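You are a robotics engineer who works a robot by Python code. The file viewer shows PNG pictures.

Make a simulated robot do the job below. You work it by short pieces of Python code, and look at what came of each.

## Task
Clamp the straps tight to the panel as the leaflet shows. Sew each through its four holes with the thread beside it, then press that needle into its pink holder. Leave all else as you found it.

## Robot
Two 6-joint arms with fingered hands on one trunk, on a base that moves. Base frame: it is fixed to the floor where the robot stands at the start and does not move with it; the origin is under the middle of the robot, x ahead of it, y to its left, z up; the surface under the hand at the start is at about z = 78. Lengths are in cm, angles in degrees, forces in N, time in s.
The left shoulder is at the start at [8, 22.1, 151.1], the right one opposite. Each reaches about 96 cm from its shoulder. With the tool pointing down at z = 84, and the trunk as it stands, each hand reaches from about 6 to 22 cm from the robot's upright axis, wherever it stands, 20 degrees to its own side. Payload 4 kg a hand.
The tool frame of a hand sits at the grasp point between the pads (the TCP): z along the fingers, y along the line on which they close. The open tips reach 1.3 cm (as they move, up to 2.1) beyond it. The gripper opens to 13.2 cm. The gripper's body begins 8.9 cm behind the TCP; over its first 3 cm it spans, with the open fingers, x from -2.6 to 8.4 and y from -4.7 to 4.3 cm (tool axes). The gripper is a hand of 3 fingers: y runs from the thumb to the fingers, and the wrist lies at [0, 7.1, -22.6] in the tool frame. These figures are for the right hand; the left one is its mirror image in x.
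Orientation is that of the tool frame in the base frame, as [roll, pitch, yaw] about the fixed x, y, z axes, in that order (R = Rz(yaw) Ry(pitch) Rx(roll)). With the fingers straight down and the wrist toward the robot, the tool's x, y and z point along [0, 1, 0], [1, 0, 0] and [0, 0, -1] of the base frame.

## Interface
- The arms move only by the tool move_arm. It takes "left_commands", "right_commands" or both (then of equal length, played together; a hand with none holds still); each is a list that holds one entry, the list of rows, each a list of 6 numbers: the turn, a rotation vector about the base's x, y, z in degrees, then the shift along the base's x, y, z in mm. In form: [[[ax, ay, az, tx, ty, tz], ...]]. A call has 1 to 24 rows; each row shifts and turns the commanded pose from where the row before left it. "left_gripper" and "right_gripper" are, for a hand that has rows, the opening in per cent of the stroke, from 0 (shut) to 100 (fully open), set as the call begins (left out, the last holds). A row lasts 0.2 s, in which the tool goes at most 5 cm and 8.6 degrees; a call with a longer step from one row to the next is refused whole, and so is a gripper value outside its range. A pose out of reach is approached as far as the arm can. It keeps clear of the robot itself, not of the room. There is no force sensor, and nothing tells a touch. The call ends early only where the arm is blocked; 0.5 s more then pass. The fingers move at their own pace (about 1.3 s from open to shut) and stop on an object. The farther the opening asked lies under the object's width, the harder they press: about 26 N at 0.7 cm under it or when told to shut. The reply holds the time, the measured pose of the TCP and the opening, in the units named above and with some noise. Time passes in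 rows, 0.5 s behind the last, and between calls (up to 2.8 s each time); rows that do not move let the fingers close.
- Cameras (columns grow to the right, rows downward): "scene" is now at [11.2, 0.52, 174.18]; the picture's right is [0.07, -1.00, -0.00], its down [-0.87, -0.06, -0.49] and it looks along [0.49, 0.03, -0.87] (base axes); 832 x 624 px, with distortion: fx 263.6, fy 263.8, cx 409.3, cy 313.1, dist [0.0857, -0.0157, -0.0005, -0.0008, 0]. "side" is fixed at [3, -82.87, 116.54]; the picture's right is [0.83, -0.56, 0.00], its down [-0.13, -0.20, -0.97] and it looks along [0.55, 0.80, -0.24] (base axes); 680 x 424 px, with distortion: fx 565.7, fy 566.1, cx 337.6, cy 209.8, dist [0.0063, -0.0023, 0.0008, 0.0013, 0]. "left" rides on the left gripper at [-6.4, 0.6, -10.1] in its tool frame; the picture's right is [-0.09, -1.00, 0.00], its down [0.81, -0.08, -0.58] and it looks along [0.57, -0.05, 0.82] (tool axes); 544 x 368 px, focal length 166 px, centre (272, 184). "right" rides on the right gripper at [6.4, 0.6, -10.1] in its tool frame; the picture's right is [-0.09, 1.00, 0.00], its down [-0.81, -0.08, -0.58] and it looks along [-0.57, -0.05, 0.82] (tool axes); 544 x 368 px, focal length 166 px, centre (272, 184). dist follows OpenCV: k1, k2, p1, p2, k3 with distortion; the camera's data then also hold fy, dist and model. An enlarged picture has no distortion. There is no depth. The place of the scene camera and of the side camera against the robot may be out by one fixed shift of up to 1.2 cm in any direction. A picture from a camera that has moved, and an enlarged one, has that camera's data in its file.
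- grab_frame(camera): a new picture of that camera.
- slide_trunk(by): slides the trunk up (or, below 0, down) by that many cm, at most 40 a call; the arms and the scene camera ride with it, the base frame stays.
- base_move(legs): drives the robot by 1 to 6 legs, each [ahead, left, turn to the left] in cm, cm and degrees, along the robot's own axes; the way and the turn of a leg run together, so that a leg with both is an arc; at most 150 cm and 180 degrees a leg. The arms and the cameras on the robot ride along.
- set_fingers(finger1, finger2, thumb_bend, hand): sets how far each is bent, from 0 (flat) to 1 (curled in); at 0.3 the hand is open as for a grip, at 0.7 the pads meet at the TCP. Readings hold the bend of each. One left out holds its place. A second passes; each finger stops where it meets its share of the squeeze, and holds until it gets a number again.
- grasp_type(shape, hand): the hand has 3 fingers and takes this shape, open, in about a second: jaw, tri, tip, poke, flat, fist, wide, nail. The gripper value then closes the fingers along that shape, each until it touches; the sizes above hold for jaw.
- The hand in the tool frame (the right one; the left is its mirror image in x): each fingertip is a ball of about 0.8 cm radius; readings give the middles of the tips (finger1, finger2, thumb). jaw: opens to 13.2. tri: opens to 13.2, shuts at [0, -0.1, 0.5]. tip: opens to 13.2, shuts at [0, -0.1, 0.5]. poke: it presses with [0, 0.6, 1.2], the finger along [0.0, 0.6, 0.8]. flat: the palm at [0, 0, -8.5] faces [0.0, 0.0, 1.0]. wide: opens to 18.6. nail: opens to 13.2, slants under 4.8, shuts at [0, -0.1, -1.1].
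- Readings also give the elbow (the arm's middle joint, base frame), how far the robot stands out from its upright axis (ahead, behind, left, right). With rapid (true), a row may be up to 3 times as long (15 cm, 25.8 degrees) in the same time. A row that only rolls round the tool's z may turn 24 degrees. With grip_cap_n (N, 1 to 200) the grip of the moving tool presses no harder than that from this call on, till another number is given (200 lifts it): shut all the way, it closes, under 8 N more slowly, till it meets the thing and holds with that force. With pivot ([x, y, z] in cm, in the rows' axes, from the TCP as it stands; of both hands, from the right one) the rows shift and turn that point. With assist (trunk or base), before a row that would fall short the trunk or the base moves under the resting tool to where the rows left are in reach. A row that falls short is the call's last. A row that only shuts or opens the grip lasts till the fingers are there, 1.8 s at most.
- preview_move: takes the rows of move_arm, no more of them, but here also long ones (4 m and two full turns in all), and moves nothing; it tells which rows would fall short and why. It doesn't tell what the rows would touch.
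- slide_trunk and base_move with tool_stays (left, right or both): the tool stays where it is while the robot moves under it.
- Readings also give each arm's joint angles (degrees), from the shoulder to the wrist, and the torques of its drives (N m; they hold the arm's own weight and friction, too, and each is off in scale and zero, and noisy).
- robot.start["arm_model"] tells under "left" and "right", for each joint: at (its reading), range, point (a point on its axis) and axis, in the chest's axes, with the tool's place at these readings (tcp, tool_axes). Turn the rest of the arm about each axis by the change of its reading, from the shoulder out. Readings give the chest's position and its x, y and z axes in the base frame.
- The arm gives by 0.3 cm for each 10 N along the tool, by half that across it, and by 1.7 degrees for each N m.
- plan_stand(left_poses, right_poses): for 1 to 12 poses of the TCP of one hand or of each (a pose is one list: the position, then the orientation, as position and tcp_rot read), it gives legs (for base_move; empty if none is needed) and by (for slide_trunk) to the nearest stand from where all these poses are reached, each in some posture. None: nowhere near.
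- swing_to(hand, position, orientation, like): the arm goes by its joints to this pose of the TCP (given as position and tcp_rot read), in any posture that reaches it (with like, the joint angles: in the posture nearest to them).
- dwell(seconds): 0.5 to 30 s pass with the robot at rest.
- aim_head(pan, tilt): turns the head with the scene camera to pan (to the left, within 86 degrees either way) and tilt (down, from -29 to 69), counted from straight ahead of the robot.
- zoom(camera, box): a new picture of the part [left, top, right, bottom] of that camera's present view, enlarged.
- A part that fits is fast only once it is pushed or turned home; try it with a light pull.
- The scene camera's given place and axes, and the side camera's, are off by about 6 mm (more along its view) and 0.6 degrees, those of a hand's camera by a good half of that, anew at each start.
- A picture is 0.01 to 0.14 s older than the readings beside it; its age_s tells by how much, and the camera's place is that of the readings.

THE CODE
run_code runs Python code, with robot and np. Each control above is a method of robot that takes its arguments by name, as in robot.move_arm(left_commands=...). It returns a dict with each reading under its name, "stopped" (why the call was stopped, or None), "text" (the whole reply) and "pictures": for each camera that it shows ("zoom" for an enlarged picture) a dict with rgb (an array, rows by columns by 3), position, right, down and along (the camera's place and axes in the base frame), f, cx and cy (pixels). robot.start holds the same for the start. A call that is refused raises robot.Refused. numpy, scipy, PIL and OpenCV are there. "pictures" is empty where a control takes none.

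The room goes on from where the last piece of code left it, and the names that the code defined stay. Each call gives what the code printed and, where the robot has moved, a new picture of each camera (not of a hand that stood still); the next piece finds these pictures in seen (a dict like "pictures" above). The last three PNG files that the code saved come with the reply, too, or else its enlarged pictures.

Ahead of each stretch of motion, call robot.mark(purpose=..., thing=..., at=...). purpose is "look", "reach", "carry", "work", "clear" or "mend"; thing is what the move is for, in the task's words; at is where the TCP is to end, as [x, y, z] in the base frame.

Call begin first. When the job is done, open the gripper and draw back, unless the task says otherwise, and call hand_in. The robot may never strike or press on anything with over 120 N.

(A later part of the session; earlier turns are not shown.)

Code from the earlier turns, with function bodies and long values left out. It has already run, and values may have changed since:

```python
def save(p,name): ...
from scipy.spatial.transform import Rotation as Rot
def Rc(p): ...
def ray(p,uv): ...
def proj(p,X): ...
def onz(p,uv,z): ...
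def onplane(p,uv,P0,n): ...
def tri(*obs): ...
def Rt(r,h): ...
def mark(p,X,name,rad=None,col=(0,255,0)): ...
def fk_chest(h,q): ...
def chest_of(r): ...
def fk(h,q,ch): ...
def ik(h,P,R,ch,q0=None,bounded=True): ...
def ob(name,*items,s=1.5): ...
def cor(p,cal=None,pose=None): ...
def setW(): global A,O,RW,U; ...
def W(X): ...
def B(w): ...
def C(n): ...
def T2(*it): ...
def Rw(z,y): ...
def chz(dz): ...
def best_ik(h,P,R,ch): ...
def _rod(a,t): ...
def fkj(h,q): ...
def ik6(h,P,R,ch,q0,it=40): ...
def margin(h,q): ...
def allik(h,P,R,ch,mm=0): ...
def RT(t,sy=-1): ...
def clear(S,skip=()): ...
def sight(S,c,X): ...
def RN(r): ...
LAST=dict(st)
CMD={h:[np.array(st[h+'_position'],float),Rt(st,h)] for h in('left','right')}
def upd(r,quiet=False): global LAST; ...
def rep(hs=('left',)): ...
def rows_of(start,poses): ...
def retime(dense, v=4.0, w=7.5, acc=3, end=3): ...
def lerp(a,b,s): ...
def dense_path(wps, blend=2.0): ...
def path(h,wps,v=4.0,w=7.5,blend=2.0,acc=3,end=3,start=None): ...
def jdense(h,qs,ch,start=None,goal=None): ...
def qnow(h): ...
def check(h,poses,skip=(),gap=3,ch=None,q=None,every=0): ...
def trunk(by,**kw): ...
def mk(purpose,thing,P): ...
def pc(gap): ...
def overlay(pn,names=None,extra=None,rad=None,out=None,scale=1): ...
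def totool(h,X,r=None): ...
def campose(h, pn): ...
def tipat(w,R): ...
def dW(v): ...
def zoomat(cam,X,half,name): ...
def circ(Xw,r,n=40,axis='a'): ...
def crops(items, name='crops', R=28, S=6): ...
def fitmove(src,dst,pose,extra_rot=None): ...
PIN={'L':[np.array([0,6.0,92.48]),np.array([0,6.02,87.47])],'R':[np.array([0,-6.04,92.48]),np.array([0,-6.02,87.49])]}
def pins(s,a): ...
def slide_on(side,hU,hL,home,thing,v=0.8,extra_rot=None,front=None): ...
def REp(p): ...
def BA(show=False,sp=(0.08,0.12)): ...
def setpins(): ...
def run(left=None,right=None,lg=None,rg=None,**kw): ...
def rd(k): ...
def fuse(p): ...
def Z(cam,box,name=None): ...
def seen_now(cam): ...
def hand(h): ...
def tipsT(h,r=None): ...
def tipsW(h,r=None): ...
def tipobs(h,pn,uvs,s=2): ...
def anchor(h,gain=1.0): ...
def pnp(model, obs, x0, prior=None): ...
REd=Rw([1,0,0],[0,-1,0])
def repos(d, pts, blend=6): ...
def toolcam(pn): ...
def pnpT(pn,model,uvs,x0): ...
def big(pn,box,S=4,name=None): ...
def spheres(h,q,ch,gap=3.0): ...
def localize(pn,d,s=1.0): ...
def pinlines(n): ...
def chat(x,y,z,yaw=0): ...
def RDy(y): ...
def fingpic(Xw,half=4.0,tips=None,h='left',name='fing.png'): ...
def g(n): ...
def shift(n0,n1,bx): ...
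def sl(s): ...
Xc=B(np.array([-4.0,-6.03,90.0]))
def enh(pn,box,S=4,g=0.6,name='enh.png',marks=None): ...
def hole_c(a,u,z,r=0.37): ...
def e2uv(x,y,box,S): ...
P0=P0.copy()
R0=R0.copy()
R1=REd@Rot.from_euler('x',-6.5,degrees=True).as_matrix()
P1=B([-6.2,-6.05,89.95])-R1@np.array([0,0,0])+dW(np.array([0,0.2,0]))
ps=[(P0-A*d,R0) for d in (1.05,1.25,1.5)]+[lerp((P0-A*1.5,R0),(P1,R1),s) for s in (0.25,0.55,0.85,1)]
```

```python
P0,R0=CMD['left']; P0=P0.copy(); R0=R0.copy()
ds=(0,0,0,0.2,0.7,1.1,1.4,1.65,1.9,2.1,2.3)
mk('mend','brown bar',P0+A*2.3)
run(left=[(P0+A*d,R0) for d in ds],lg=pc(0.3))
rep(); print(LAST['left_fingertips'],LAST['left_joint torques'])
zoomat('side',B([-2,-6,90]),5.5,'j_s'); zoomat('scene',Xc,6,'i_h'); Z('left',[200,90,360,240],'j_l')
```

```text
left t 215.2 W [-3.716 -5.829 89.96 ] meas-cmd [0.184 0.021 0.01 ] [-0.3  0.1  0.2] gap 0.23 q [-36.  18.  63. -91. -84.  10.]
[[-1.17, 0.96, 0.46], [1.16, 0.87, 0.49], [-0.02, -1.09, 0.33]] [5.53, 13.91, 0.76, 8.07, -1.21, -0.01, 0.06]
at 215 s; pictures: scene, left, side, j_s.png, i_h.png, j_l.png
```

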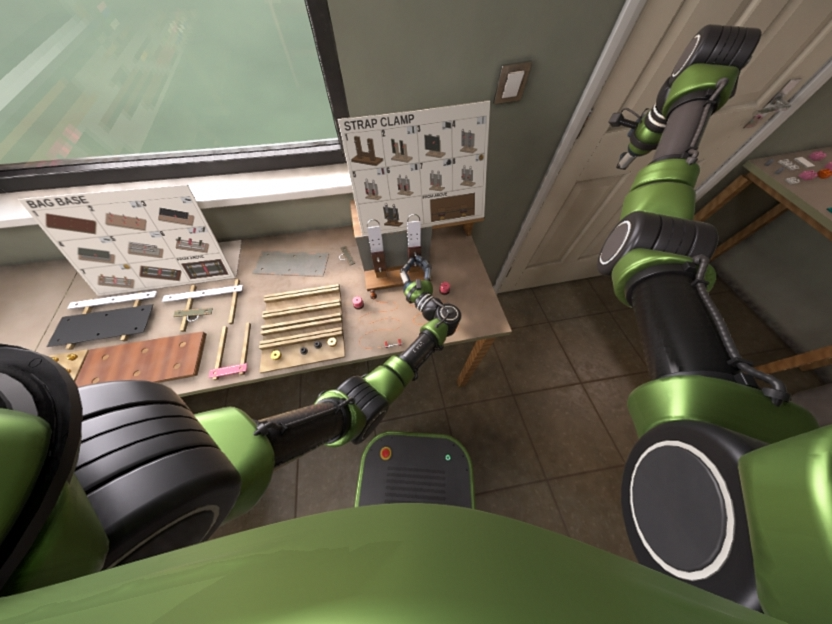

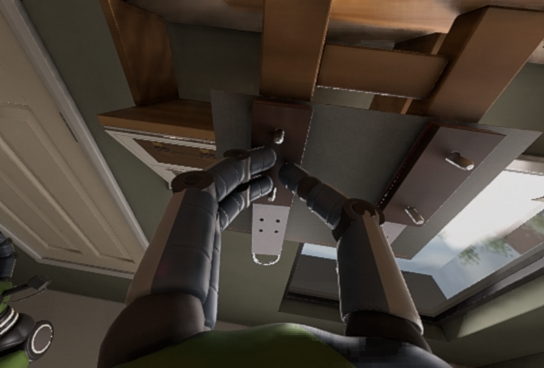

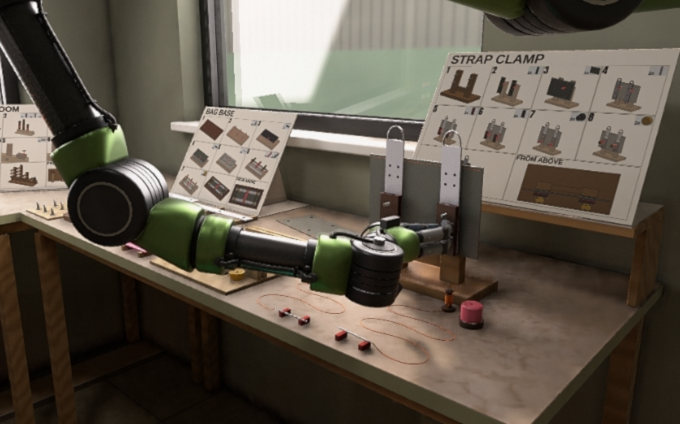

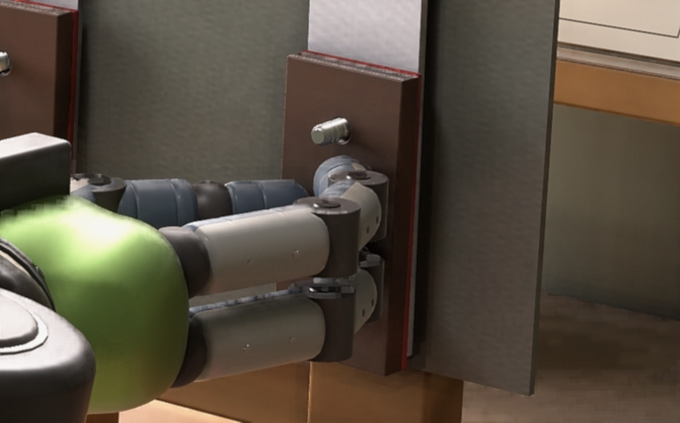

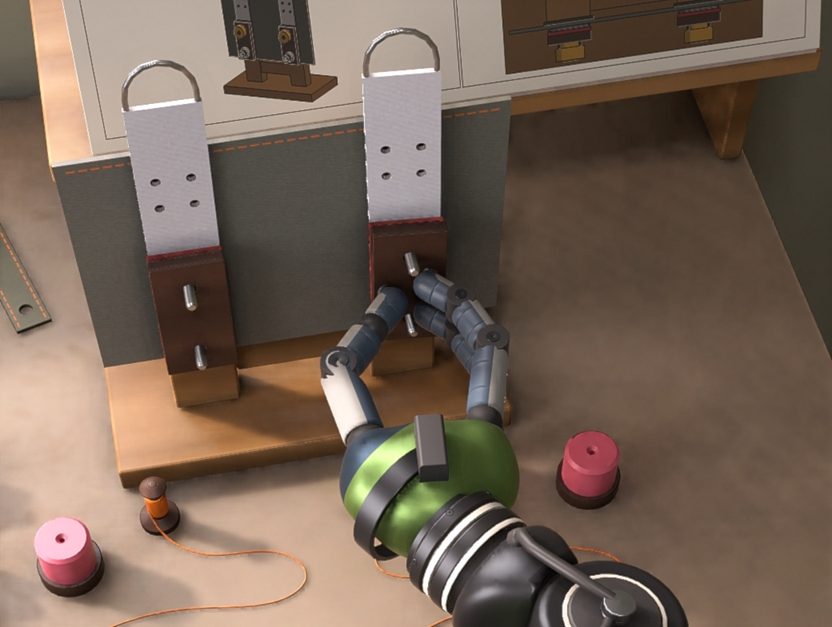

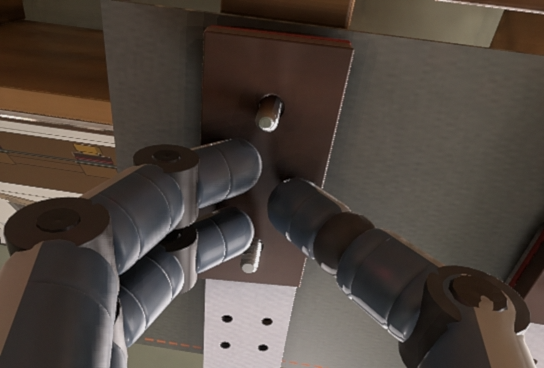

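```python
P0,R0=CMD['left']; P0=P0.copy(); R0=R0.copy()
mk('work','brown bar',P0+A*0.62)
run(left=[(P0+A*d,R0) for d in (0.2,0.4,0.55,0.62)])
rep(); print(LAST['left_fingertips'],LAST['left_joint torques'])
zoomat('side',B([-2,-6,90]),5.5,'j_s'); zoomat('scene',B([-23,32,80]),6,'cap_h'); zoomat('side',B([-23,32,80]),6,'cap_s')
```

```text
left t 216.5 W [-3.544 -5.675 90.04 ] meas-cmd [-0.264  0.175  0.09 ] [-0.2 -0.   0.4] gap 0.34 q [-36.  18.  62. -91. -84.  10.]
[[-1.17, 0.96, 0.46], [1.16, 0.87, 0.49], [-0.06, -0.91, 0.31]] [7.09, 16.48, 0.62, 9.04, -1.21, 0.87, -0.01]
at 216 s; pictures: scene, side, j_s.png, cap_h.png, cap_s.png
```

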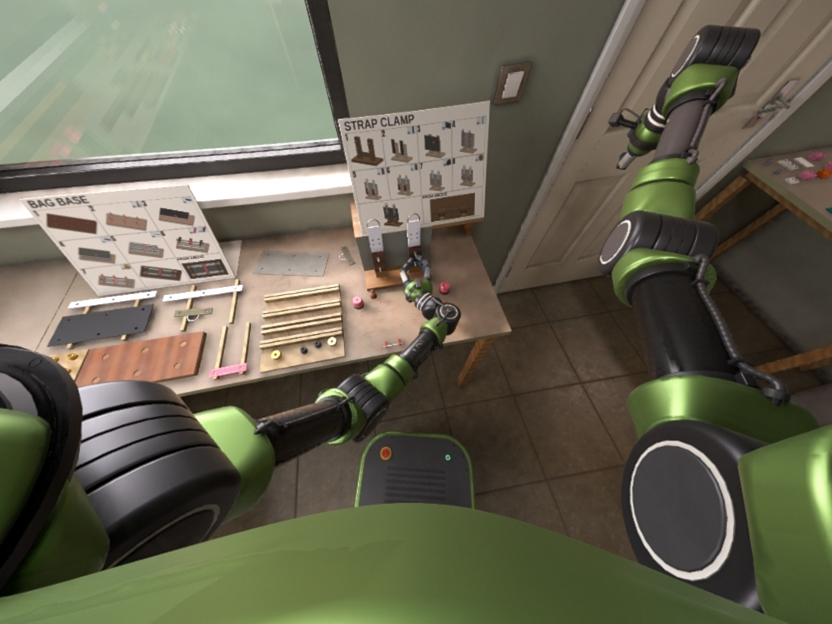

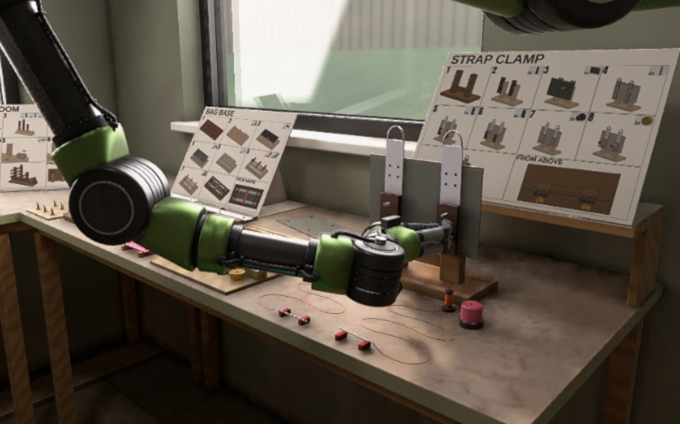

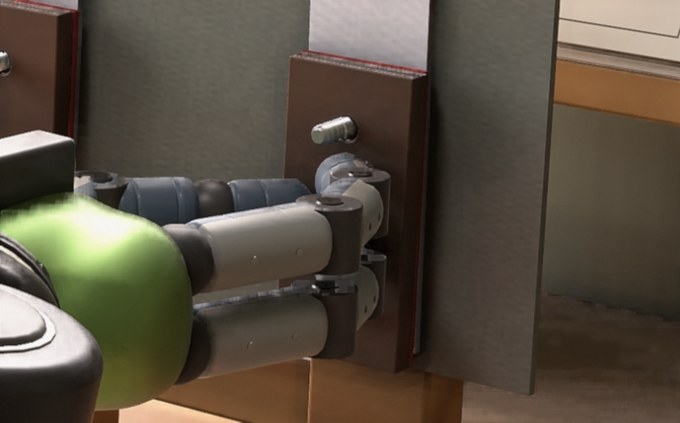

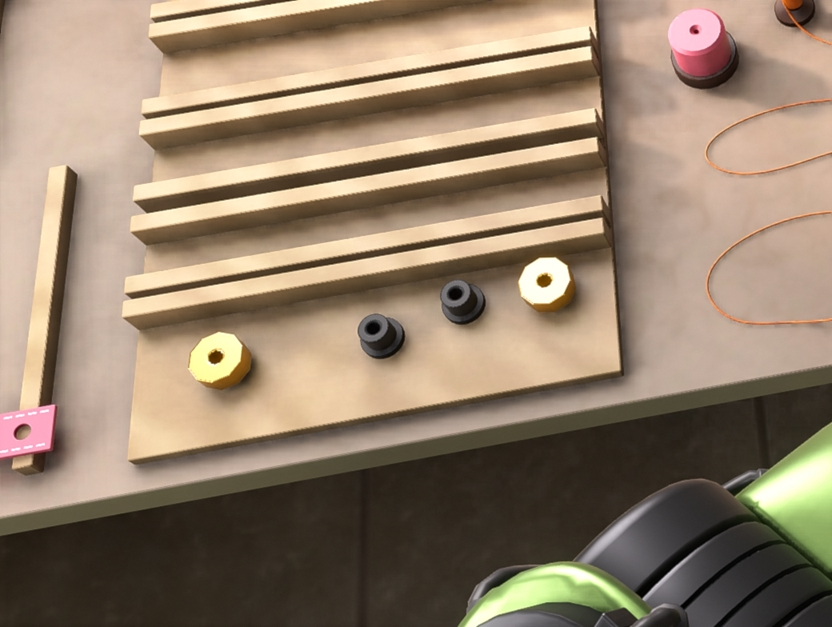

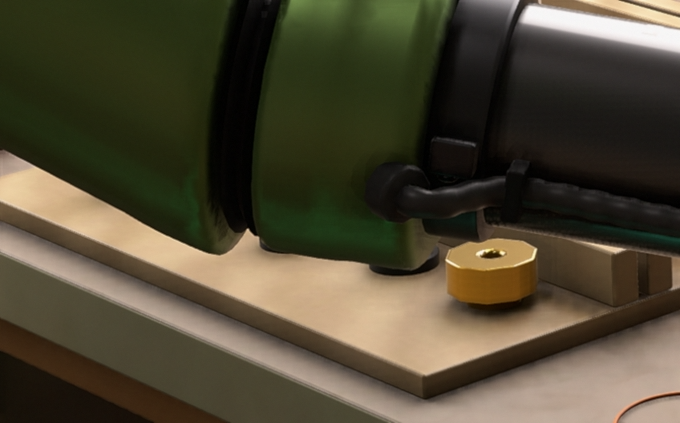

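```python
for a in (-2.2,-2.0,-1.8): print(a,W(onplane(C('j_s'),(290,58),B([a,0,0]),A)),W(onplane(C('j_s'),(413,81),B([a,0,0]),A)))
Z('side',[505,160,625,215],'lf1'); Z('side',[510,108,630,165],'lf2'); Z('scene',[420,190,485,228],'lf3')
```

```text
-2.2 [-2.2   -4.232 94.209] [-2.2   -8.193 94.195]
-2.0 [-2.    -4.108 94.155] [-2.    -8.078 94.141]
-1.8 [-1.8   -3.983 94.1  ] [-1.8   -7.964 94.086]
at 216 s; pictures: lf1.png, lf2.png, lf3.png
```

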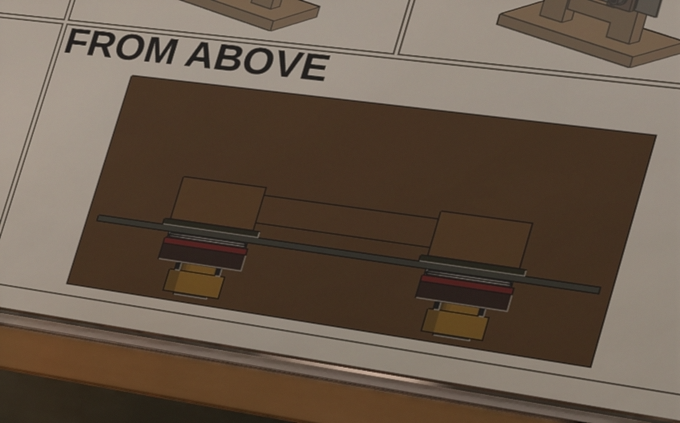

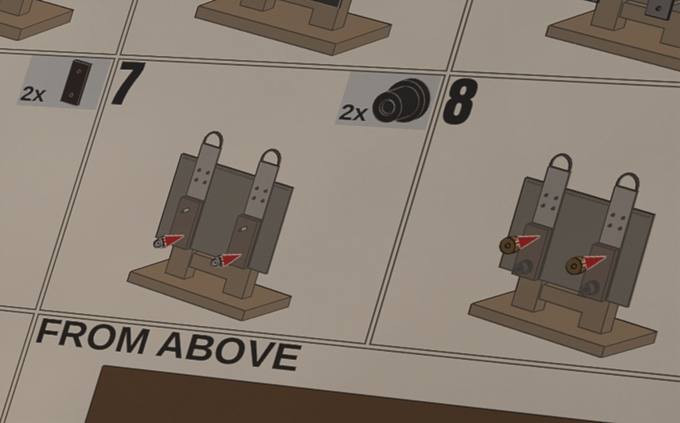

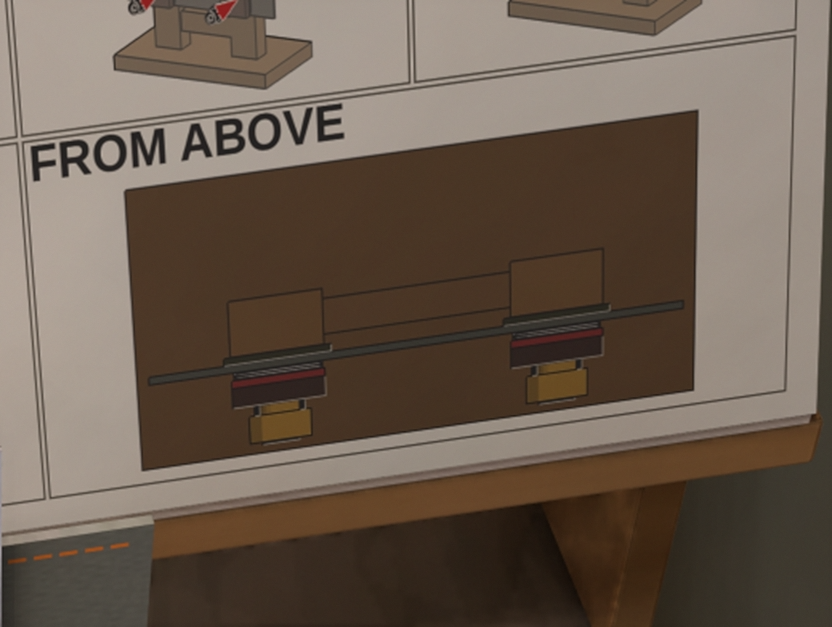

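```python
zoomat('scene',B([-5,-6,90]),5,'f_h')
print(np.round(RW.T@RDy(-130),2)); print(np.round(RW.T@RN(110),2))
c=np.array(proj(C('f_h'),B([-6,-6,90]))).ravel(); print(c)
enh('f_h',[int(c[0])-130,int(c[1])-90,int(c[0])+130,int(c[1])+170],4,name='e1.png',g=0.6)
enh('cap_h',[330,230,610,380],4,name='e2.png',g=0.5);
```

```text
[[ 0.77 -0.64  0.  ]
 [-0.64 -0.77  0.  ]
 [ 0.    0.   -1.  ]]
[[-0.   -0.    1.  ]
 [ 0.94 -0.34  0.  ]
 [ 0.34  0.94  0.  ]]
[419.943 324.596]
at 216 s; pictures: f_h.png, e1.png, e2.png
```

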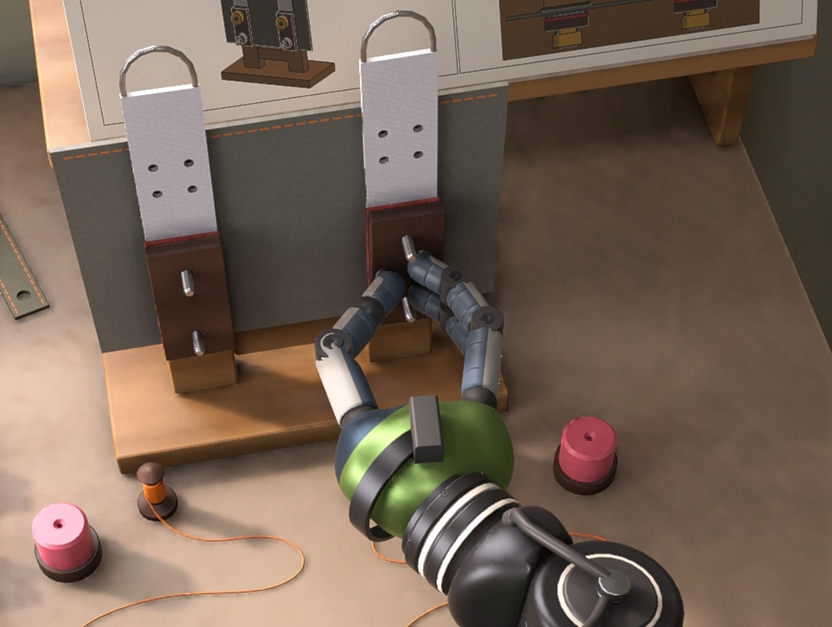

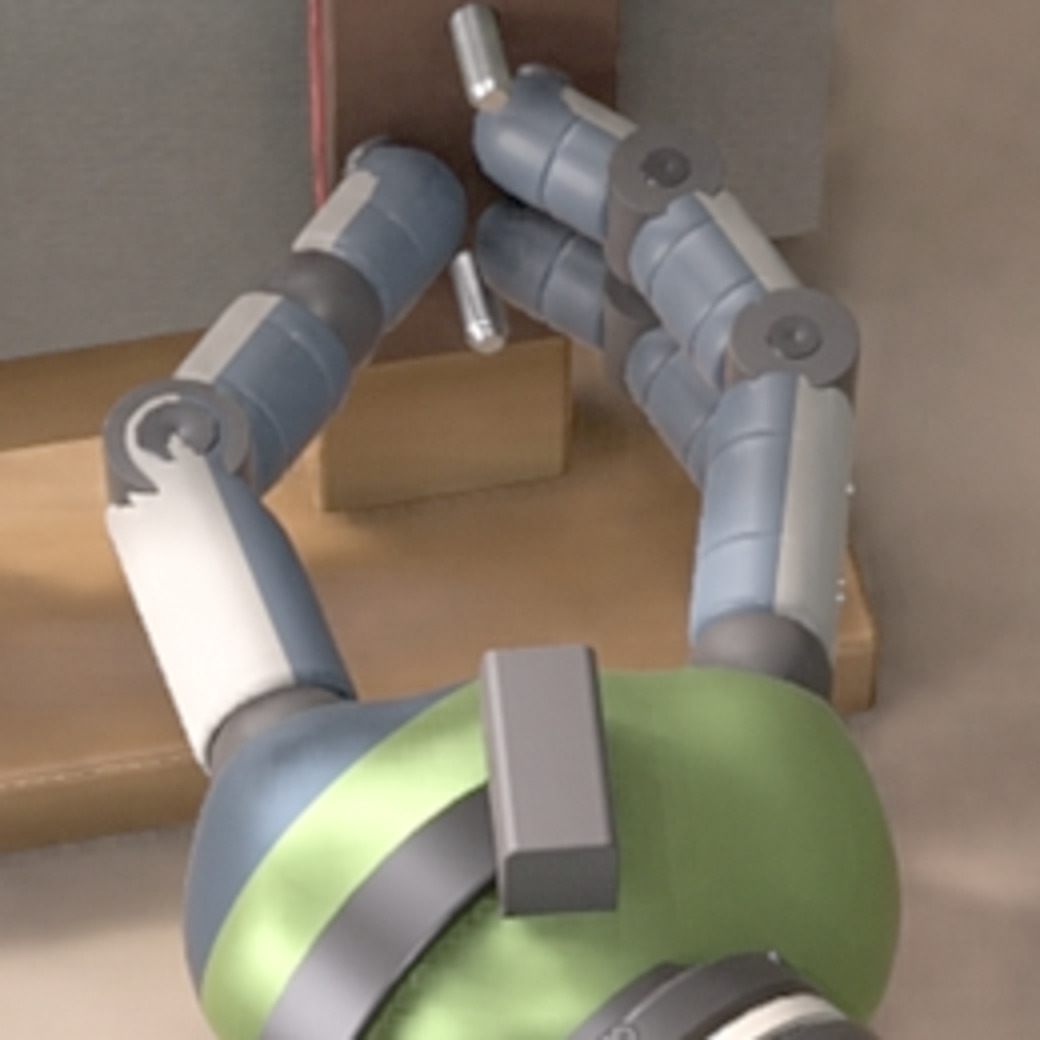

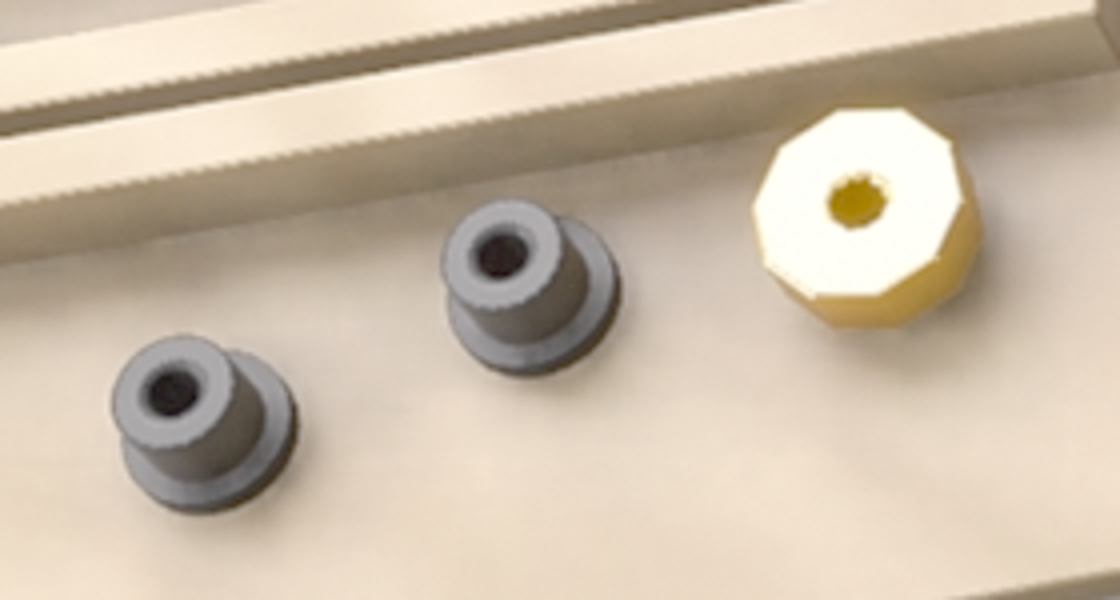

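```python
bx=[289,234]; Pm,Rm=hand('left'); p=C('f_h')
def tl(x,y,xt): 
    X=onplane(p,e2uv(x,y,bx,4),Pm+Rm[:,0]*xt,Rm[:,0]); return np.round(Rm.T@(X-Pm),2)
print('f ball',tl(532,138,1.2),'hub1',tl(666,166,2.15),'hub2',tl(795,335,2.25),'base',tl(762,680,1.2))
print('t ball',tl(403,207,0),'j',tl(320,310,0),'hub',tl(178,432,1.1),'base',tl(280,750,0))
bx=[330,230]; p=C('cap_h')
for nm,uv in dict(capL=(173,392),capR=(502,255),nutR=(858,201)).items():
    print(nm,W(onz(p,e2uv(*uv,bx,4),80.33)))
print(W(onz(p,e2uv(0,205,bx,4),80.55)),W(onz(p,e2uv(1095,12,bx,4),80.55)))
print('r boss',np.linalg.norm(onz(p,e2uv(441,255,bx,4),80.33)-onz(p,e2uv(563,255,bx,4),80.33))/2,'hole',np.linalg.norm(onz(p,e2uv(477,255,bx,4),80.33)-onz(p,e2uv(528,255,bx,4),80.33))/2,'chamf',np.linalg.norm(onz(p,e2uv(468,255,bx,4),80.33)-onz(p,e2uv(537,255,bx,4),80.33))/2)
print('flange',np.linalg.norm(onz(p,e2uv(447,290,bx,4),79.1)-onz(p,e2uv(616,290,bx,4),79.1))/2, 'nut',np.linalg.norm(onz(p,e2uv(754,205,bx,4),80.3)-onz(p,e2uv(963,198,bx,4),80.3))/2)
print(W(onz(p,(216,356),80.3)))
```

```text
f ball [1.2  0.94 0.58] hub1 [ 2.15  2.59 -0.91] hub2 [ 2.25  3.97 -4.03] base [ 1.2   3.06 -8.79]
t ball [-0.   -0.84  0.56] j [ 0.   -2.11 -1.15] hub [ 1.1  -4.18 -3.98] base [ 0.   -3.17 -8.47]
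capL [-23.646  33.619  80.33 ]
capR [-22.504  29.391  80.33 ]
nutR [-22.608  24.767  80.33 ]
[-20.651  35.818  80.55 ] [-20.556  21.498  80.55 ]
r boss 0.8023315496900947 hole 0.33539999779188073 chamf 0.45377646932114557
flange 1.125653711658529 nut 1.371970822119835
[-23.71   41.572  80.3  ]
at 216 s; pictures: none, as the robot has not moved
```

```python
def two(p0,p2,l1,l2,sg):
    d=p2-p0; L=np.linalg.norm(d); L=min(L,l1+l2-1e-6); a=(l1*l1-l2*l2+L*L)/(2*L); h=np.sqrt(max(l1*l1-a*a,0)); e=d/np.linalg.norm(d)
    n=np.array([e[1],-e[0]]); n=n if n[0]*sg>0 else -n
    return p0+a*e+h*n
def fmodel(gap,h='left'):
    # spheres (x,y,z,r) in tool frame, jaw shape
    S=[]; yb=gap/2+0.8
    b=np.array([yb,0.5]); th=np.radians(49-gap*0.9); h1=b+2.2*np.array([np.sin(th),-np.cos(th)]); bs=np.array([3.06,-8.8]); h2=two(bs,h1,4.85,3.4,1)
    for x in (-1.2,1.2):
        for p,q,r in ((b,h1,0.85),(h1,h2,0.95),(h2,bs,1.05)):
            for s in np.linspace(0,1,7): S.append([x,*(p+(q-p)*s),r])
        nt=b+0.55*np.array([-np.sin(th),np.cos(th)])+0.72*np.array([np.cos(th),np.sin(th)])
        for dx in (-0.4,0,0.4): S.append([x+dx,*nt,0.06])
    b=np.array([-yb-0.1,0.4]); bs=np.array([-3.17,-8.5]); h2=two(bs,b,4.6,5.5,-1)
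    for p,q,r in ((b,h2,0.9),(h2,bs,1.15)):
        for s in np.linspace(0,1,12): S.append([0,*(p+(q-p)*s),r])
    S.append([0,*h2,1.2])
    return np.array(S)
def dcyl(X,c,r,top):
    dr=np.linalg.norm(X[:,:2]-np.array(c),axis=1)-r; dz=X[:,2]-top
    return np.where((dr>0)&(dz>0),np.hypot(dr,dz),np.maximum(dr,dz))
def drail(X):
    dr=-20.6-X[:,0]; dz=X[:,2]-80.55
    return np.where((dr>0)&(dz>0),np.hypot(dr,dz),np.maximum(dr,dz))
IT=dict(capL=(-23.66,33.62),capR=(-22.5,29.37),nutR=(-22.61,24.77),nutL=(-23.72,41.58))
def pickclear(name,yaw,gap,zb,yo,gone=()):
    R=RW.T@RDy(yaw); S=fmodel(gap); P=np.array([*IT[name],zb])-R@np.array([0,yo,0.47])
    X=P+S[:,:3]@R.T; out={'rail':(drail(X)-S[:,3]).min()}
    for k,c in IT.items():
        if k==name or k in gone: continue
        out[k]=(dcyl(X,c,1.38 if k[0]=='n' else 0.8,80.33)-S[:,3]).min()
    k=min(out,key=out.get); return round(out[k],2),k
ch=chest_of(LAST)
for yaw in range(-180,-50,10):
    R=RDy(yaw); sol=allik('left',B([-23,31,80.3]),R,ch)
    print(yaw,pickclear('capR',yaw,2.2,79.9,0.2),pickclear('capR',yaw,2.2,79.9,0.2,('capL',)),'|',pickclear('capL',yaw,2.2,79.9,0.2),pickclear('capL',yaw,2.2,79.9,0.2,('capR',)),'|',pickclear('nutR',yaw,3.6,79.85,0.15,('capR','capL')),pickclear('nutL',yaw,3.6,79.85,0.15,('capR','capL')),[np.round(s) for s in sol])
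```

```text
-180 (np.float64(-1.2), 'rail') (np.float64(-1.2), 'rail') | (np.float64(-0.48), 'rail') (np.float64(-0.48), 'rail') | (np.float64(-1.53), 'rail') (np.float64(-0.87), 'rail') [array([ 22., -14., 120.,   6., -67., 171.])]
-170 (np.float64(-1.17), 'rail') (np.float64(-1.17), 'rail') | (np.float64(-0.45), 'rail') (np.float64(-0.45), 'rail') | (np.float64(-1.53), 'rail') (np.float64(-0.82), 'rail') []
-160 (np.float64(-1.07), 'rail') (np.float64(-1.07), 'rail') | (np.float64(-0.34), 'rail') (np.float64(-0.34), 'rail') | (np.float64(-1.53), 'rail') (np.float64(-0.68), 'rail') [array([  17.,  -14.,  120.,  -11.,  -68., -163.])]
-150 (np.float64(-1.06), 'rail') (np.float64(-1.06), 'rail') | (np.float64(-0.16), 'rail') (np.float64(-0.16), 'rail') | (np.float64(-1.36), 'rail') (np.float64(-0.55), 'rail') [array([  15.,  -13.,  119.,  -19.,  -71., -151.]), array([ 15., -13., 119., 161.,  71.,  29.])]
-140 (np.float64(-0.89), 'rail') (np.float64(-0.89), 'rail') | (np.float64(0.1), 'rail') (np.float64(0.1), 'rail') | (np.float64(-1.09), 'rail') (np.float64(-0.28), 'rail') [array([  13.,  -12.,  118.,  -26.,  -76., -140.]), array([ 13., -12., 118., 154.,  76.,  40.])]
-130 (np.float64(-0.6), 'rail') (np.float64(-0.6), 'rail') | (np.float64(0.42), 'rail') (np.float64(0.42), 'rail') | (np.float64(-0.88), 'rail') (np.float64(0.11), 'rail') [array([  11.,  -10.,  117.,  -31.,  -81., -130.]), array([ 11., -10., 117., 149.,  81.,  50.])]
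-120 (np.float64(-0.31), 'nutR') (np.float64(-0.31), 'nutR') | (np.float64(0.4), 'capR') (np.float64(0.81), 'rail') | (np.float64(-0.47), 'rail') (np.float64(0.58), 'rail') [array([  10.,   -9.,  116.,  -35.,  -87., -121.]), array([ 10.,  -9., 116., 145.,  87.,  59.])]
-110 (np.float64(-0.28), 'nutR') (np.float64(-0.28), 'nutR') | (np.float64(0.1), 'capR') (np.float64(1.24), 'rail') | (np.float64(0.01), 'rail') (np.float64(1.1), 'rail') [array([   9.,   -7.,  114.,  -38.,  -93., -113.]), array([  9.,  -7., 114., 142.,  93.,  67.])]
-100 (np.float64(-0.14), 'nutR') (np.float64(-0.14), 'nutR') | (np.float64(-0.05), 'capR') (np.float64(1.32), 'rail') | (np.float64(0.4), 'rail') (np.float64(1.51), 'rail') [array([   9.,   -5.,  112.,  -40., -100., -105.]), array([  9.,  -5., 112., 140., 100.,  75.])]
-90 (np.float64(-0.15), 'rail') (np.float64(-0.15), 'rail') | (np.float64(0.02), 'capR') (np.float64(1.01), 'rail') | (np.float64(-0.04), 'rail') (np.float64(1.07), 'rail') [array([   9.,   -3.,  110.,  -42., -106.,  -98.]), array([  9.,  -3., 110., 138., 106.,  82.])]
-80 (np.float64(-0.56), 'rail') (np.float64(-0.56), 'rail') | (np.float64(0.22), 'capR') (np.float64(0.58), 'rail') | (np.float64(-0.58), 'rail') (np.float64(0.51), 'rail') [array([   9.,   -2.,  108.,  -42., -112.,  -90.]), array([  9.,  -2., 108., 138., 112.,  90.])]
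-70 (np.float64(-0.84), 'rail') (np.float64(-0.84), 'rail') | (np.float64(0.18), 'rail') (np.float64(0.18), 'rail') | (np.float64(-0.99), 'rail') (np.float64(-0.0), 'rail') []
-60 (np.float64(-1.03), 'rail') (np.float64(-1.03), 'rail') | (np.float64(-0.14), 'rail') (np.float64(-0.14), 'rail') | (np.float64(-1.24), 'rail') (np.float64(-0.41), 'rail') []
at 216 s; pictures: none, as the robot has not moved
```

```python
print(qnow('left') if qnow.__code__.co_argcount else qnow())
for s in 'LR':
    for r_ in (45,70,90,110,135,160,180):
        R=RN(r_); P=B([-3.3,PIN[s][1][1],PIN[s][1][2]])
        sol=[q for q in allik('left',P,R,ch) if q[4]<0]
        out=[]
        for q in sol:
            c=clear(spheres('left',q,ch,1.1),skip=('redR','redL','sR','sL','pan','gL','gR','postL','postR'))
            out.append((np.round(q).tolist(),c if not isinstance(c,list) else c[:3]))
        print(s,r_,out)
```

```text
[-36.1  18.3  62.2 -90.9 -83.7   9.7]
L 45 [([-12.0, -3.0, 92.0, 9.0, -27.0, 43.0], [(4.2, 'standbase', 'finger'), (4.9, 'table', 'finger'), (5.4, 'spoolL', 'tip')])]
L 70 [([-16.0, -1.0, 93.0, -17.0, -41.0, 46.0], [(3.4, 'standbase', 'finger'), (3.7, 'spoolL', 'finger'), (3.7, 'table', 'finger')])]
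L 90 [([-19.0, 1.0, 92.0, -32.0, -52.0, 43.0], [(2.0, 'spoolL', 'finger'), (3.1, 'standbase', 'finger'), (3.4, 'table', 'finger')])]
L 110 [([-22.0, 3.0, 89.0, -45.0, -62.0, 38.0], [(0.7, 'spoolL', 'finger'), (3.3, 'standbase', 'finger'), (3.7, 'table', 'finger')])]
L 135 [([-25.0, 6.0, 83.0, -62.0, -71.0, 29.0], [(1.3, 'spoolL', 'finger'), (2.7, 'table', 'cam'), (3.9, 'holdL', 'finger')])]
L 160 [([-27.0, 8.0, 75.0, -78.0, -78.0, 20.0], [(0.9, 'table', 'cam'), (3.0, 'spoolL', 'finger'), (4.3, 'holdL', 'finger')])]
L 180 [([-27.0, 10.0, 69.0, -92.0, -81.0, 11.0], [(0.2, 'table', 'cam'), (4.7, 'spoolL', 'finger'), (5.5, 'holdL', 'finger')])]
R 45 [([-27.0, 8.0, 80.0, -20.0, -27.0, 75.0], [(1.3, 'spoolR', 'finger'), (3.9, 'holdR', 'finger'), (4.3, 'standbase', 'finger')])]
R 70 [([-30.0, 10.0, 80.0, -31.0, -45.0, 66.0], [(0.7, 'spoolR', 'finger'), (3.4, 'standbase', 'finger'), (3.8, 'table', 'finger')])]
R 90 [([-32.0, 13.0, 77.0, -40.0, -57.0, 58.0], [(2.0, 'spoolR', 'finger'), (3.2, 'standbase', 'finger'), (3.5, 'table', 'finger')])]
R 110 [([-34.0, 16.0, 72.0, -50.0, -68.0, 50.0], [(3.3, 'holdR', 'cam'), (3.4, 'standbase', 'finger'), (3.7, 'spoolR', 'finger')])]
R 135 [([-36.0, 20.0, 63.0, -64.0, -78.0, 39.0], [(2.1, 'holdR', 'cam'), (2.8, 'table', 'cam'), (4.3, 'standbase', 'finger')])]
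R 160 [([-37.0, 24.0, 53.0, -78.0, -86.0, 28.0], [(0.9, 'table', 'cam'), (3.6, 'holdR', 'cam'), (4.4, 'spoolR', 'cam')])]
R 180 [([-37.0, 27.0, 43.0, -90.0, -91.0, 20.0], [(0.3, 'table', 'cam'), (3.5, 'spoolR', 'finger'), (4.7, 'holdR', 'finger')])]
at 216 s; pictures: none, as the robot has not moved
```

```python
def qs_for(h,P,R,qref,ch=None):
    ch=ch or chest_of(LAST)
    sol=allik(h,P,R,ch); 
    return min(sol,key=lambda q:np.abs(q-np.array(qref)).sum())
def pickpose(name,yaw,zb,yo):
    R=RDy(yaw); return B([*IT[name],zb])-R@np.array([0,yo,0.47]),R
P0,R0=CMD['left']; P0=P0.copy(); R0=R0.copy()
Pc,Rc=pickpose('capL',-128,79.9,0.2)
P1=P0-A*3.5
q1=qs_for('left',P1,R0,[-39,15,67,-90,-86,8]); Ph=Pc+[0,0,3.0]; q2=qs_for('left',Ph,Rc,[11,-10,117,-31,-81,-130])
print(q1,q2)
d=jdense('left',[q1,q2],ch,start=(P1,R0),goal=(Ph,Rc))
print(type(d),len(d),d[0])
for P,R in d[::max(1,len(d)//8)]: print(np.round(W(P),1),np.round(RW.T@R[:,2],2))
```

```text
[-39.021  15.329  65.722 -90.422 -86.333   8.936] [  16.216   -9.856  121.87   -29.391  -84.438 -134.879]
<class 'list'> 81 (array([ 65.409, -17.011,  89.95 ]), array([[-0.   ,  0.127,  0.992],
       [-0.   , -0.992,  0.127],
       [ 1.   ,  0.   , -0.   ]]))
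[-6.8 -5.8 90. ] [ 0.99 -0.11 -0.  ]
[-4.8  1.6 86.6] [ 0.97  0.01 -0.25]
[-4.7  8.6 83.7] [ 0.87  0.1  -0.48]
[-6.2 14.6 81.5] [ 0.73  0.14 -0.67]
[-8.8 19.7 80.1] [ 0.56  0.13 -0.82]
[-12.1  23.9  79.8] [ 0.39  0.09 -0.92]
[-15.8  27.6  80.3] [ 0.23  0.05 -0.97]
[-19.7  30.8  81.5] [ 0.1   0.01 -0.99]
[-23.5  33.8  83.4] [ 0.  0. -1.]
at 216 s; pictures: none, as the robot has not moved
```

```python
def line(a,b,n=20): return [lerp(a,b,s) for s in np.linspace(0,1,n)]
def flow(h,start,goal,pre,post,mid,qref0=None,qref1=None,qmid=(),blend=4,ch=None):
    """straight 'pre' offset from start, joint-like turning through mid points, straight last stretch from goal+post"""
    ch=ch or chest_of(LAST)
    Ps,Rs=start; Pg,Rg=goal
    Pa=Ps+pre; Pb=Pg+post
    qa=qs_for(h,Pa,Rs,qref0 if qref0 is not None else LAST[h+'_joint angles'][:0] or qcur(h),ch); qb=qs_for(h,Pb,Rg,qref1 if qref1 is not None else qa,ch)
    d=jdense(h,[qa,*qmid,qb],ch,start=(Pa,Rs),goal=(Pb,Rg))
    pts=[Ps,Pa+pre*0.5]+list(mid)+[Pb+post*0.5,Pg]
    pos=np.array([x[0] for x in dense_path([(np.array(p,float),np.eye(3)) for p in pts],blend)])
    s=np.r_[0,np.cumsum(np.linalg.norm(np.diff(pos,axis=0),axis=1))]
    s0=np.linalg.norm(pre); s1=s[-1]-np.linalg.norm(post)
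    out=[]
    for si in np.linspace(0,s[-1],240):
        P=np.array([np.interp(si,s,pos[:,k]) for k in range(3)])
        t=np.clip((si-s0)/(s1-s0),0,1)*(len(d)-1); i=min(int(t),len(d)-2)
        out.append((P,lerp(d[i],d[i+1],t-i)[1]))
    return out
def qcur(h):
    try: return qnow(h)
    except TypeError: return qnow()
print(qcur('left'),qcur('right'))
d=flow('left',(P0,R0),(Pc,Rc),-A*3.0,np.array([0,0,2.5]),[B([-13,3,90.5]),B([-21,24,88.5])],qref1=[11,-10,117,-31,-81,-130])
ps=retime(d,v=4.0,w=7.5,acc=4,end=4)
ps=[(P0-A*0.25,R0),(P0-A*0.5,R0)]+[x for x in ps if (P0-x[0])@A>0.9 or np.linalg.norm(P0-x[0])>2]
check('left',ps,gap=2.2,every=3)
```

```text
[-36.1  18.3  62.2 -90.9 -83.7   9.7] [  19.2   69.    47.3    0.1 -105.2    5.1]
   0 [-3.5 -5.8 90. ] [-36.  19.  60. -91. -83.  11.] [(-0.8, 'redR', 'tip'), (0.4, 'pan', 'tip')]
   3 [-6.2 -5.8 90. ] [-38.  16.  65. -91. -86.   9.] [(1.2, 'redR', 'tip'), (2.8, 'table', 'cam')]
   6 [-10.7  -0.8  90.3] [-40.   9.  85. -81. -96. -19.] [(5.7, 'redR', 'tip'), (6.5, 'redL', 'tip')]
   9 [-14.4   6.6  90.2] [ -35.    3.  102.  -73. -104.  -48.] [(8.9, 'redL', 'tip'), (9.7, 'table', 'tip')]
   12 [-17.6  15.2  89.3] [ -23.   -2.  116.  -62. -105.  -75.] [(8.7, 'holdL', 'tip'), (8.7, 'rack', 'tip')]
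   15 [-21.1  24.8  87.9] [  -4.   -7.  125.  -47.  -99. -105.] [(5.8, 'rack', 'tip'), (5.9, 'nuts', 'tip')]
   18 [-23.5  33.5  83.2] [  16.  -10.  122.  -30.  -84. -133.] [(1.6, 'nuts', 'tip'), (1.6, 'rack', 'tip')]
left 21 rows; ikerr 0.0 joint margin (np.float64(9.8), 11, array([ -28.,   -0.,  112.,  -66., -105.,  -66.])) max step 11 end q [  16.  -11.  118.  -30.  -80. -132.] 
   clear [(-0.8, 'nuts', 'tip', 20), (-0.8, 'redR', 'tip', 0), (0.1, 'rack', 'tip', 20), (0.4, 'pan', 'tip', 0)]
at 216 s; pictures: none, as the robot has not moved
```

```python
def tail(ps,Pg,Rg,u,ds):
    # replace the last stretch by explicit slow rows along unit vector u (offsets ds, descending)
    keep=[x for x in ps if np.linalg.norm(x[0]-Pg)>ds[0]+0.6]
    return keep+[(Pg+np.array(u)*d_,Rg) for d_ in ds]
ps2=tail(ps,Pc,Rc,[0,0,1],(2.9,1.9,1.1,0.45,0.1,0))
for P,R in ps2[-9:]: print(np.round(W(P),2))
mk('reach','black cap',Pc)
run(left=ps2,lg=pc(2.2))
rep(); print(LAST['left_fingertips'])
zoomat('side',B([-23.6,33.6,80.3]),4.5,'k_s'); Z('left',[222,130,322,230],'k_l')
```

```text
[-21.15  24.82  87.94]
[-22.08  28.15  86.64]
[-22.94  31.46  85.08]
[-23.54  33.78  83.27]
[-23.54  33.78  82.27]
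[-23.54  33.78  81.47]
[-23.54  33.78  80.82]
[-23.54  33.78  80.47]
[-23.54  33.78  80.37]
left t 222.4 W [-23.305  33.793  80.57 ] meas-cmd [0.232 0.016 0.2  ] [ 0.2 -0.1  0.2] gap 2.14 q [  16.  -11.  119.  -30.  -80. -132.]
[[-1.15, 1.81, 0.58], [1.21, 1.93, 0.51], [-0.07, -1.97, 0.41]]
Traceback (most recent call last):
  File "code137", line 10, in <module>
    zoomat('side',B([-23.6,33.6,80.3]),4.5,'k_s'); Z('left',[222,130,322,230],'k_l')
    ~~~~~~^^^^^^^^^^^^^^^^^^^^^^^^^^^^^^^^^^^^^^^
  File "code31", line 12, in zoomat
    base=seen_now(cam);c=proj(cor(base),X);dep=np.linalg.norm(X-base['position'])
                              ~~~^^^^^^
  File "code17", line 37, in cor
    R=Rc(p); U,_,V=np.linalg.svd(R); R=U@V
TypeError: 'numpy.ndarray' object is not callable
at 222 s; pictures: scene, left, side
```

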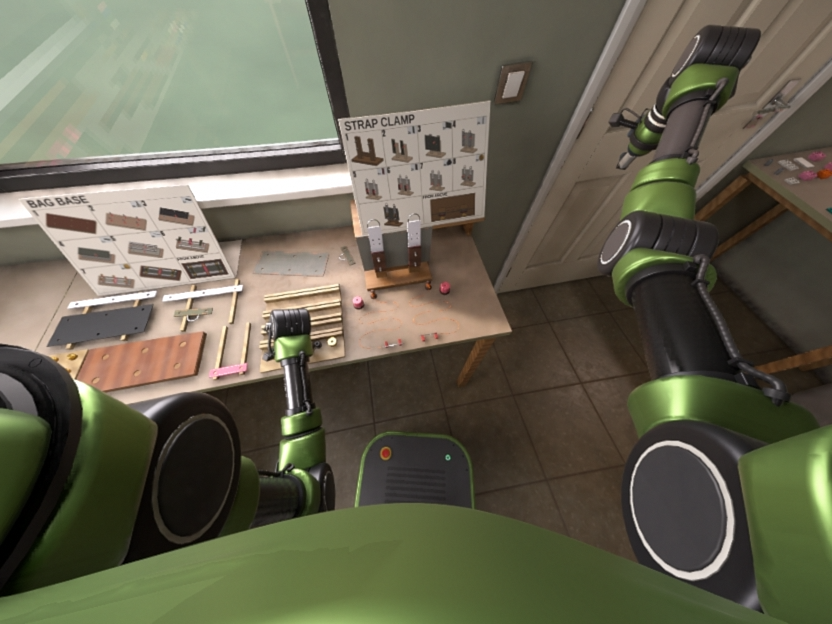

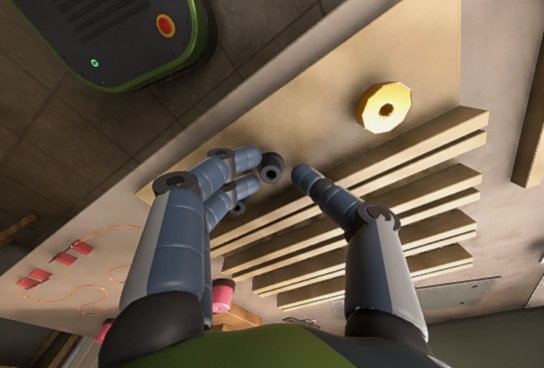

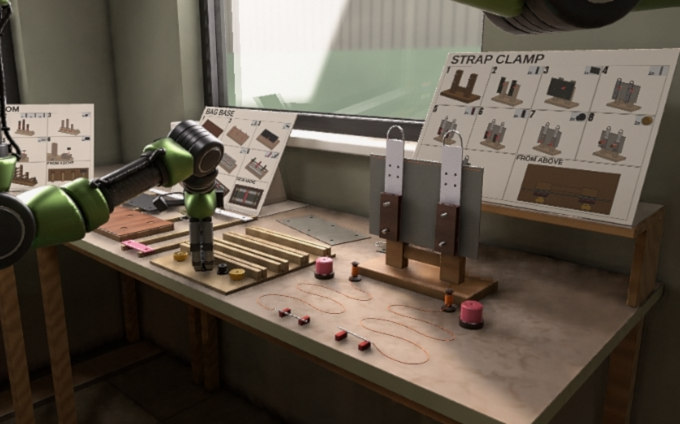

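```python
import dis, types
Rpick=Rc
users=[n for n,f in list(globals().items()) if isinstance(f,types.FunctionType) and 'Rc' in f.__code__.co_names]; print(users)
def src(f):
    return ' '.join(f"{i.opname.replace('LOAD_','L').replace('STORE_','S')}:{i.argrepr}" for i in dis.get_instructions(f) if i.opname not in ('RESUME','PUSH_NULL','CACHE','PRECALL'))
print(src(cor)); print(src(proj))
fn={n for n,f in globals().items() if isinstance(f,types.FunctionType)}
used=set()
for n in fn:
    def walk(c):
        used.update(c.co_names)
        for k in c.co_consts:
            if isinstance(k,types.CodeType): walk(k)
    walk(globals()[n].__code__)
print(sorted(fn)); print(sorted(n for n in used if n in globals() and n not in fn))
```

```text
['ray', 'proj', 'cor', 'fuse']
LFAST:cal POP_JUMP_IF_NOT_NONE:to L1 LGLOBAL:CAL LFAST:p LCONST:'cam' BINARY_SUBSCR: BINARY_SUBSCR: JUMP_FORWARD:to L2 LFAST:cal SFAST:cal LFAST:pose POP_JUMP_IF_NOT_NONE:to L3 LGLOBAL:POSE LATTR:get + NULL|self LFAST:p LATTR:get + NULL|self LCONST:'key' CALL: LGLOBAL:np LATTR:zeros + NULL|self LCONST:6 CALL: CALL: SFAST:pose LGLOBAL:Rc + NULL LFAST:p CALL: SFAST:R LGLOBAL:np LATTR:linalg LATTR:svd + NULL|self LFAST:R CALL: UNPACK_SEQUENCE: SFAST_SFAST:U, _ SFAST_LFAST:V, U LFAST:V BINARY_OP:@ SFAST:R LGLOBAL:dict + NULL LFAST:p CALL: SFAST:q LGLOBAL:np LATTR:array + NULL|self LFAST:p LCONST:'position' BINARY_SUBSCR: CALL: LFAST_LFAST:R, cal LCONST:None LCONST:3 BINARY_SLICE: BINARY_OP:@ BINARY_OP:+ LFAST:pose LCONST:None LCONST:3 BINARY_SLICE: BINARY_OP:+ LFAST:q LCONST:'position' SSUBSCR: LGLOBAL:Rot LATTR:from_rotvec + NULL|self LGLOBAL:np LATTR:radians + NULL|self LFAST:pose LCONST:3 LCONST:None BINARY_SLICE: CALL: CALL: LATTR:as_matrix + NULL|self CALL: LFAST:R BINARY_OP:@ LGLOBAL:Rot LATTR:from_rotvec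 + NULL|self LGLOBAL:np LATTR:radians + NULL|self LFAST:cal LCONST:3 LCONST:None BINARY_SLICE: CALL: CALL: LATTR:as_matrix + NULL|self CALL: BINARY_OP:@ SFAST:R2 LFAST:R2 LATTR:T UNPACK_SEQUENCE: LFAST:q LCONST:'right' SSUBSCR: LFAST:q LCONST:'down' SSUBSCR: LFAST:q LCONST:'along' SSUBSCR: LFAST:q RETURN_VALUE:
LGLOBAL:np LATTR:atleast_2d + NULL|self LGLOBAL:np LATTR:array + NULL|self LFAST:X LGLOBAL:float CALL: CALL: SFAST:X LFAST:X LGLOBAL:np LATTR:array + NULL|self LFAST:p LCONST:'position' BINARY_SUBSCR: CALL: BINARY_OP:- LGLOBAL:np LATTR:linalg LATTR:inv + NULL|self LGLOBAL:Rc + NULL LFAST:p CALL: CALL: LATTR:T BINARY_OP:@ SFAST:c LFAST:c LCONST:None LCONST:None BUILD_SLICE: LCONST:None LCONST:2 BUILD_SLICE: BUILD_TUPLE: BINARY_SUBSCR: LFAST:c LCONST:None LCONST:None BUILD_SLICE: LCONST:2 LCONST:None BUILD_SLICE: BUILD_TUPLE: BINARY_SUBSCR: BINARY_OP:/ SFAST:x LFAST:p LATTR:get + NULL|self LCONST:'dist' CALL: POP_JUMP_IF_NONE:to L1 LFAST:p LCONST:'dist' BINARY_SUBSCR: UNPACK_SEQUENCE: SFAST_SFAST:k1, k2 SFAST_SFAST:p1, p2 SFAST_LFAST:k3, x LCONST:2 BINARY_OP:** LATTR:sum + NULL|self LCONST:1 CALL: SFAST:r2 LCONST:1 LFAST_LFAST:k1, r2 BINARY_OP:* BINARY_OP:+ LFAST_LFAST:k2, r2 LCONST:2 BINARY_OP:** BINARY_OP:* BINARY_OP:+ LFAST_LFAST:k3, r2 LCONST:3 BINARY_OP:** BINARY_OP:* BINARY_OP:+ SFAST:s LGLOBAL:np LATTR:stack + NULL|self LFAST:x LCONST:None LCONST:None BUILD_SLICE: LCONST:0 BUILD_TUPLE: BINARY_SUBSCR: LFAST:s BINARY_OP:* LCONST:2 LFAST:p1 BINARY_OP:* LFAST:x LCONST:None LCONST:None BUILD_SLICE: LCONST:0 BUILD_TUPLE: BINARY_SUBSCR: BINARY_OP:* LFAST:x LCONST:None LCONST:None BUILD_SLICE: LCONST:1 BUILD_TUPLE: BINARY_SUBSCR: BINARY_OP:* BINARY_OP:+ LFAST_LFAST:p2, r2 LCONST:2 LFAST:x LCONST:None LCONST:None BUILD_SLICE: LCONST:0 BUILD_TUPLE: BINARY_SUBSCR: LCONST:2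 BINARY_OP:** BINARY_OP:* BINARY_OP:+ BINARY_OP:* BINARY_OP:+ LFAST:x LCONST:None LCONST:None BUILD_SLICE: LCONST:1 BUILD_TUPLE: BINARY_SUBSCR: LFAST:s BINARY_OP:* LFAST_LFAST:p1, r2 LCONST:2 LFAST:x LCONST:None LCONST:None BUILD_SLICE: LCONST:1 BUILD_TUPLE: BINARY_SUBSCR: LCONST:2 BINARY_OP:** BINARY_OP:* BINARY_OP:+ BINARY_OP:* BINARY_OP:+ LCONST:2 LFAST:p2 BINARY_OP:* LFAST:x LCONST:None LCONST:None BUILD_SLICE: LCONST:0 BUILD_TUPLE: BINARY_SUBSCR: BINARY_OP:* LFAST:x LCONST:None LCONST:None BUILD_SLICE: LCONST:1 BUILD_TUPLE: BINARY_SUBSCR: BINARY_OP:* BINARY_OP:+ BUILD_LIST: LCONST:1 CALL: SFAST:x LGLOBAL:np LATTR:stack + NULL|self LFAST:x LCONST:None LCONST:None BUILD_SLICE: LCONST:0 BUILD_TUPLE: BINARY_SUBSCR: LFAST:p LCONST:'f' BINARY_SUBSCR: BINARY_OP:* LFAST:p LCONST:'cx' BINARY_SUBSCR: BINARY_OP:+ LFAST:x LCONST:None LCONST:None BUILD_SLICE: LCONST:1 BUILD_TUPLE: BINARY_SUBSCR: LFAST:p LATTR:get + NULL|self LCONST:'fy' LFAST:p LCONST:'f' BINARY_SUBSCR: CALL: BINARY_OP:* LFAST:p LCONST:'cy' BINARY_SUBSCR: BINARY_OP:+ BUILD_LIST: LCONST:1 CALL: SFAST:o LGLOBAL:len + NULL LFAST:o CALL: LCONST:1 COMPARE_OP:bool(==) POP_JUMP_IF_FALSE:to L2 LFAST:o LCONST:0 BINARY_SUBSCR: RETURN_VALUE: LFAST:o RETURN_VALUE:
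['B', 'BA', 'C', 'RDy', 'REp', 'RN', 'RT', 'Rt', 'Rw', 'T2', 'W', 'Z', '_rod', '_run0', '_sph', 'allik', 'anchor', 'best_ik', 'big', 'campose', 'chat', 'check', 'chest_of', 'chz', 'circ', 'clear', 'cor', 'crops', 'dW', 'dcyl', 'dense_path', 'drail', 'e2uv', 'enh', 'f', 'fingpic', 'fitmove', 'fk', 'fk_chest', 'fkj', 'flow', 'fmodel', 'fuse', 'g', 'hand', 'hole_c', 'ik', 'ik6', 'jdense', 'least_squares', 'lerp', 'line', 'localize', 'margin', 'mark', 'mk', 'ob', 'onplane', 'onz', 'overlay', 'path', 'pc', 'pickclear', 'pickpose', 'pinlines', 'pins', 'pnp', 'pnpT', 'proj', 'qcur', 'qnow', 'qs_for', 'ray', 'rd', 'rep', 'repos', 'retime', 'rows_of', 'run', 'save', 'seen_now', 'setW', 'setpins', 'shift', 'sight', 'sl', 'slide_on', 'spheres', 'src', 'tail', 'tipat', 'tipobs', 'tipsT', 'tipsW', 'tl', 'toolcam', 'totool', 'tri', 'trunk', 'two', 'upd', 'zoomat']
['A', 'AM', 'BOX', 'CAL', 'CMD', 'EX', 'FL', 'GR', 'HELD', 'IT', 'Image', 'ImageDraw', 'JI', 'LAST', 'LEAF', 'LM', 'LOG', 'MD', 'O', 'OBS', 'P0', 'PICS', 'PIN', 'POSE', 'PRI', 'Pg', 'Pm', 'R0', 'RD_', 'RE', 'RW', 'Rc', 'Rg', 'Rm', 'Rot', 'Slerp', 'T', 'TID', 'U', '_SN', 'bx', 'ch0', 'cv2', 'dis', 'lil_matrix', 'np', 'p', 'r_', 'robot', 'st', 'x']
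at 222 s; pictures: none, as the robot has not moved
```

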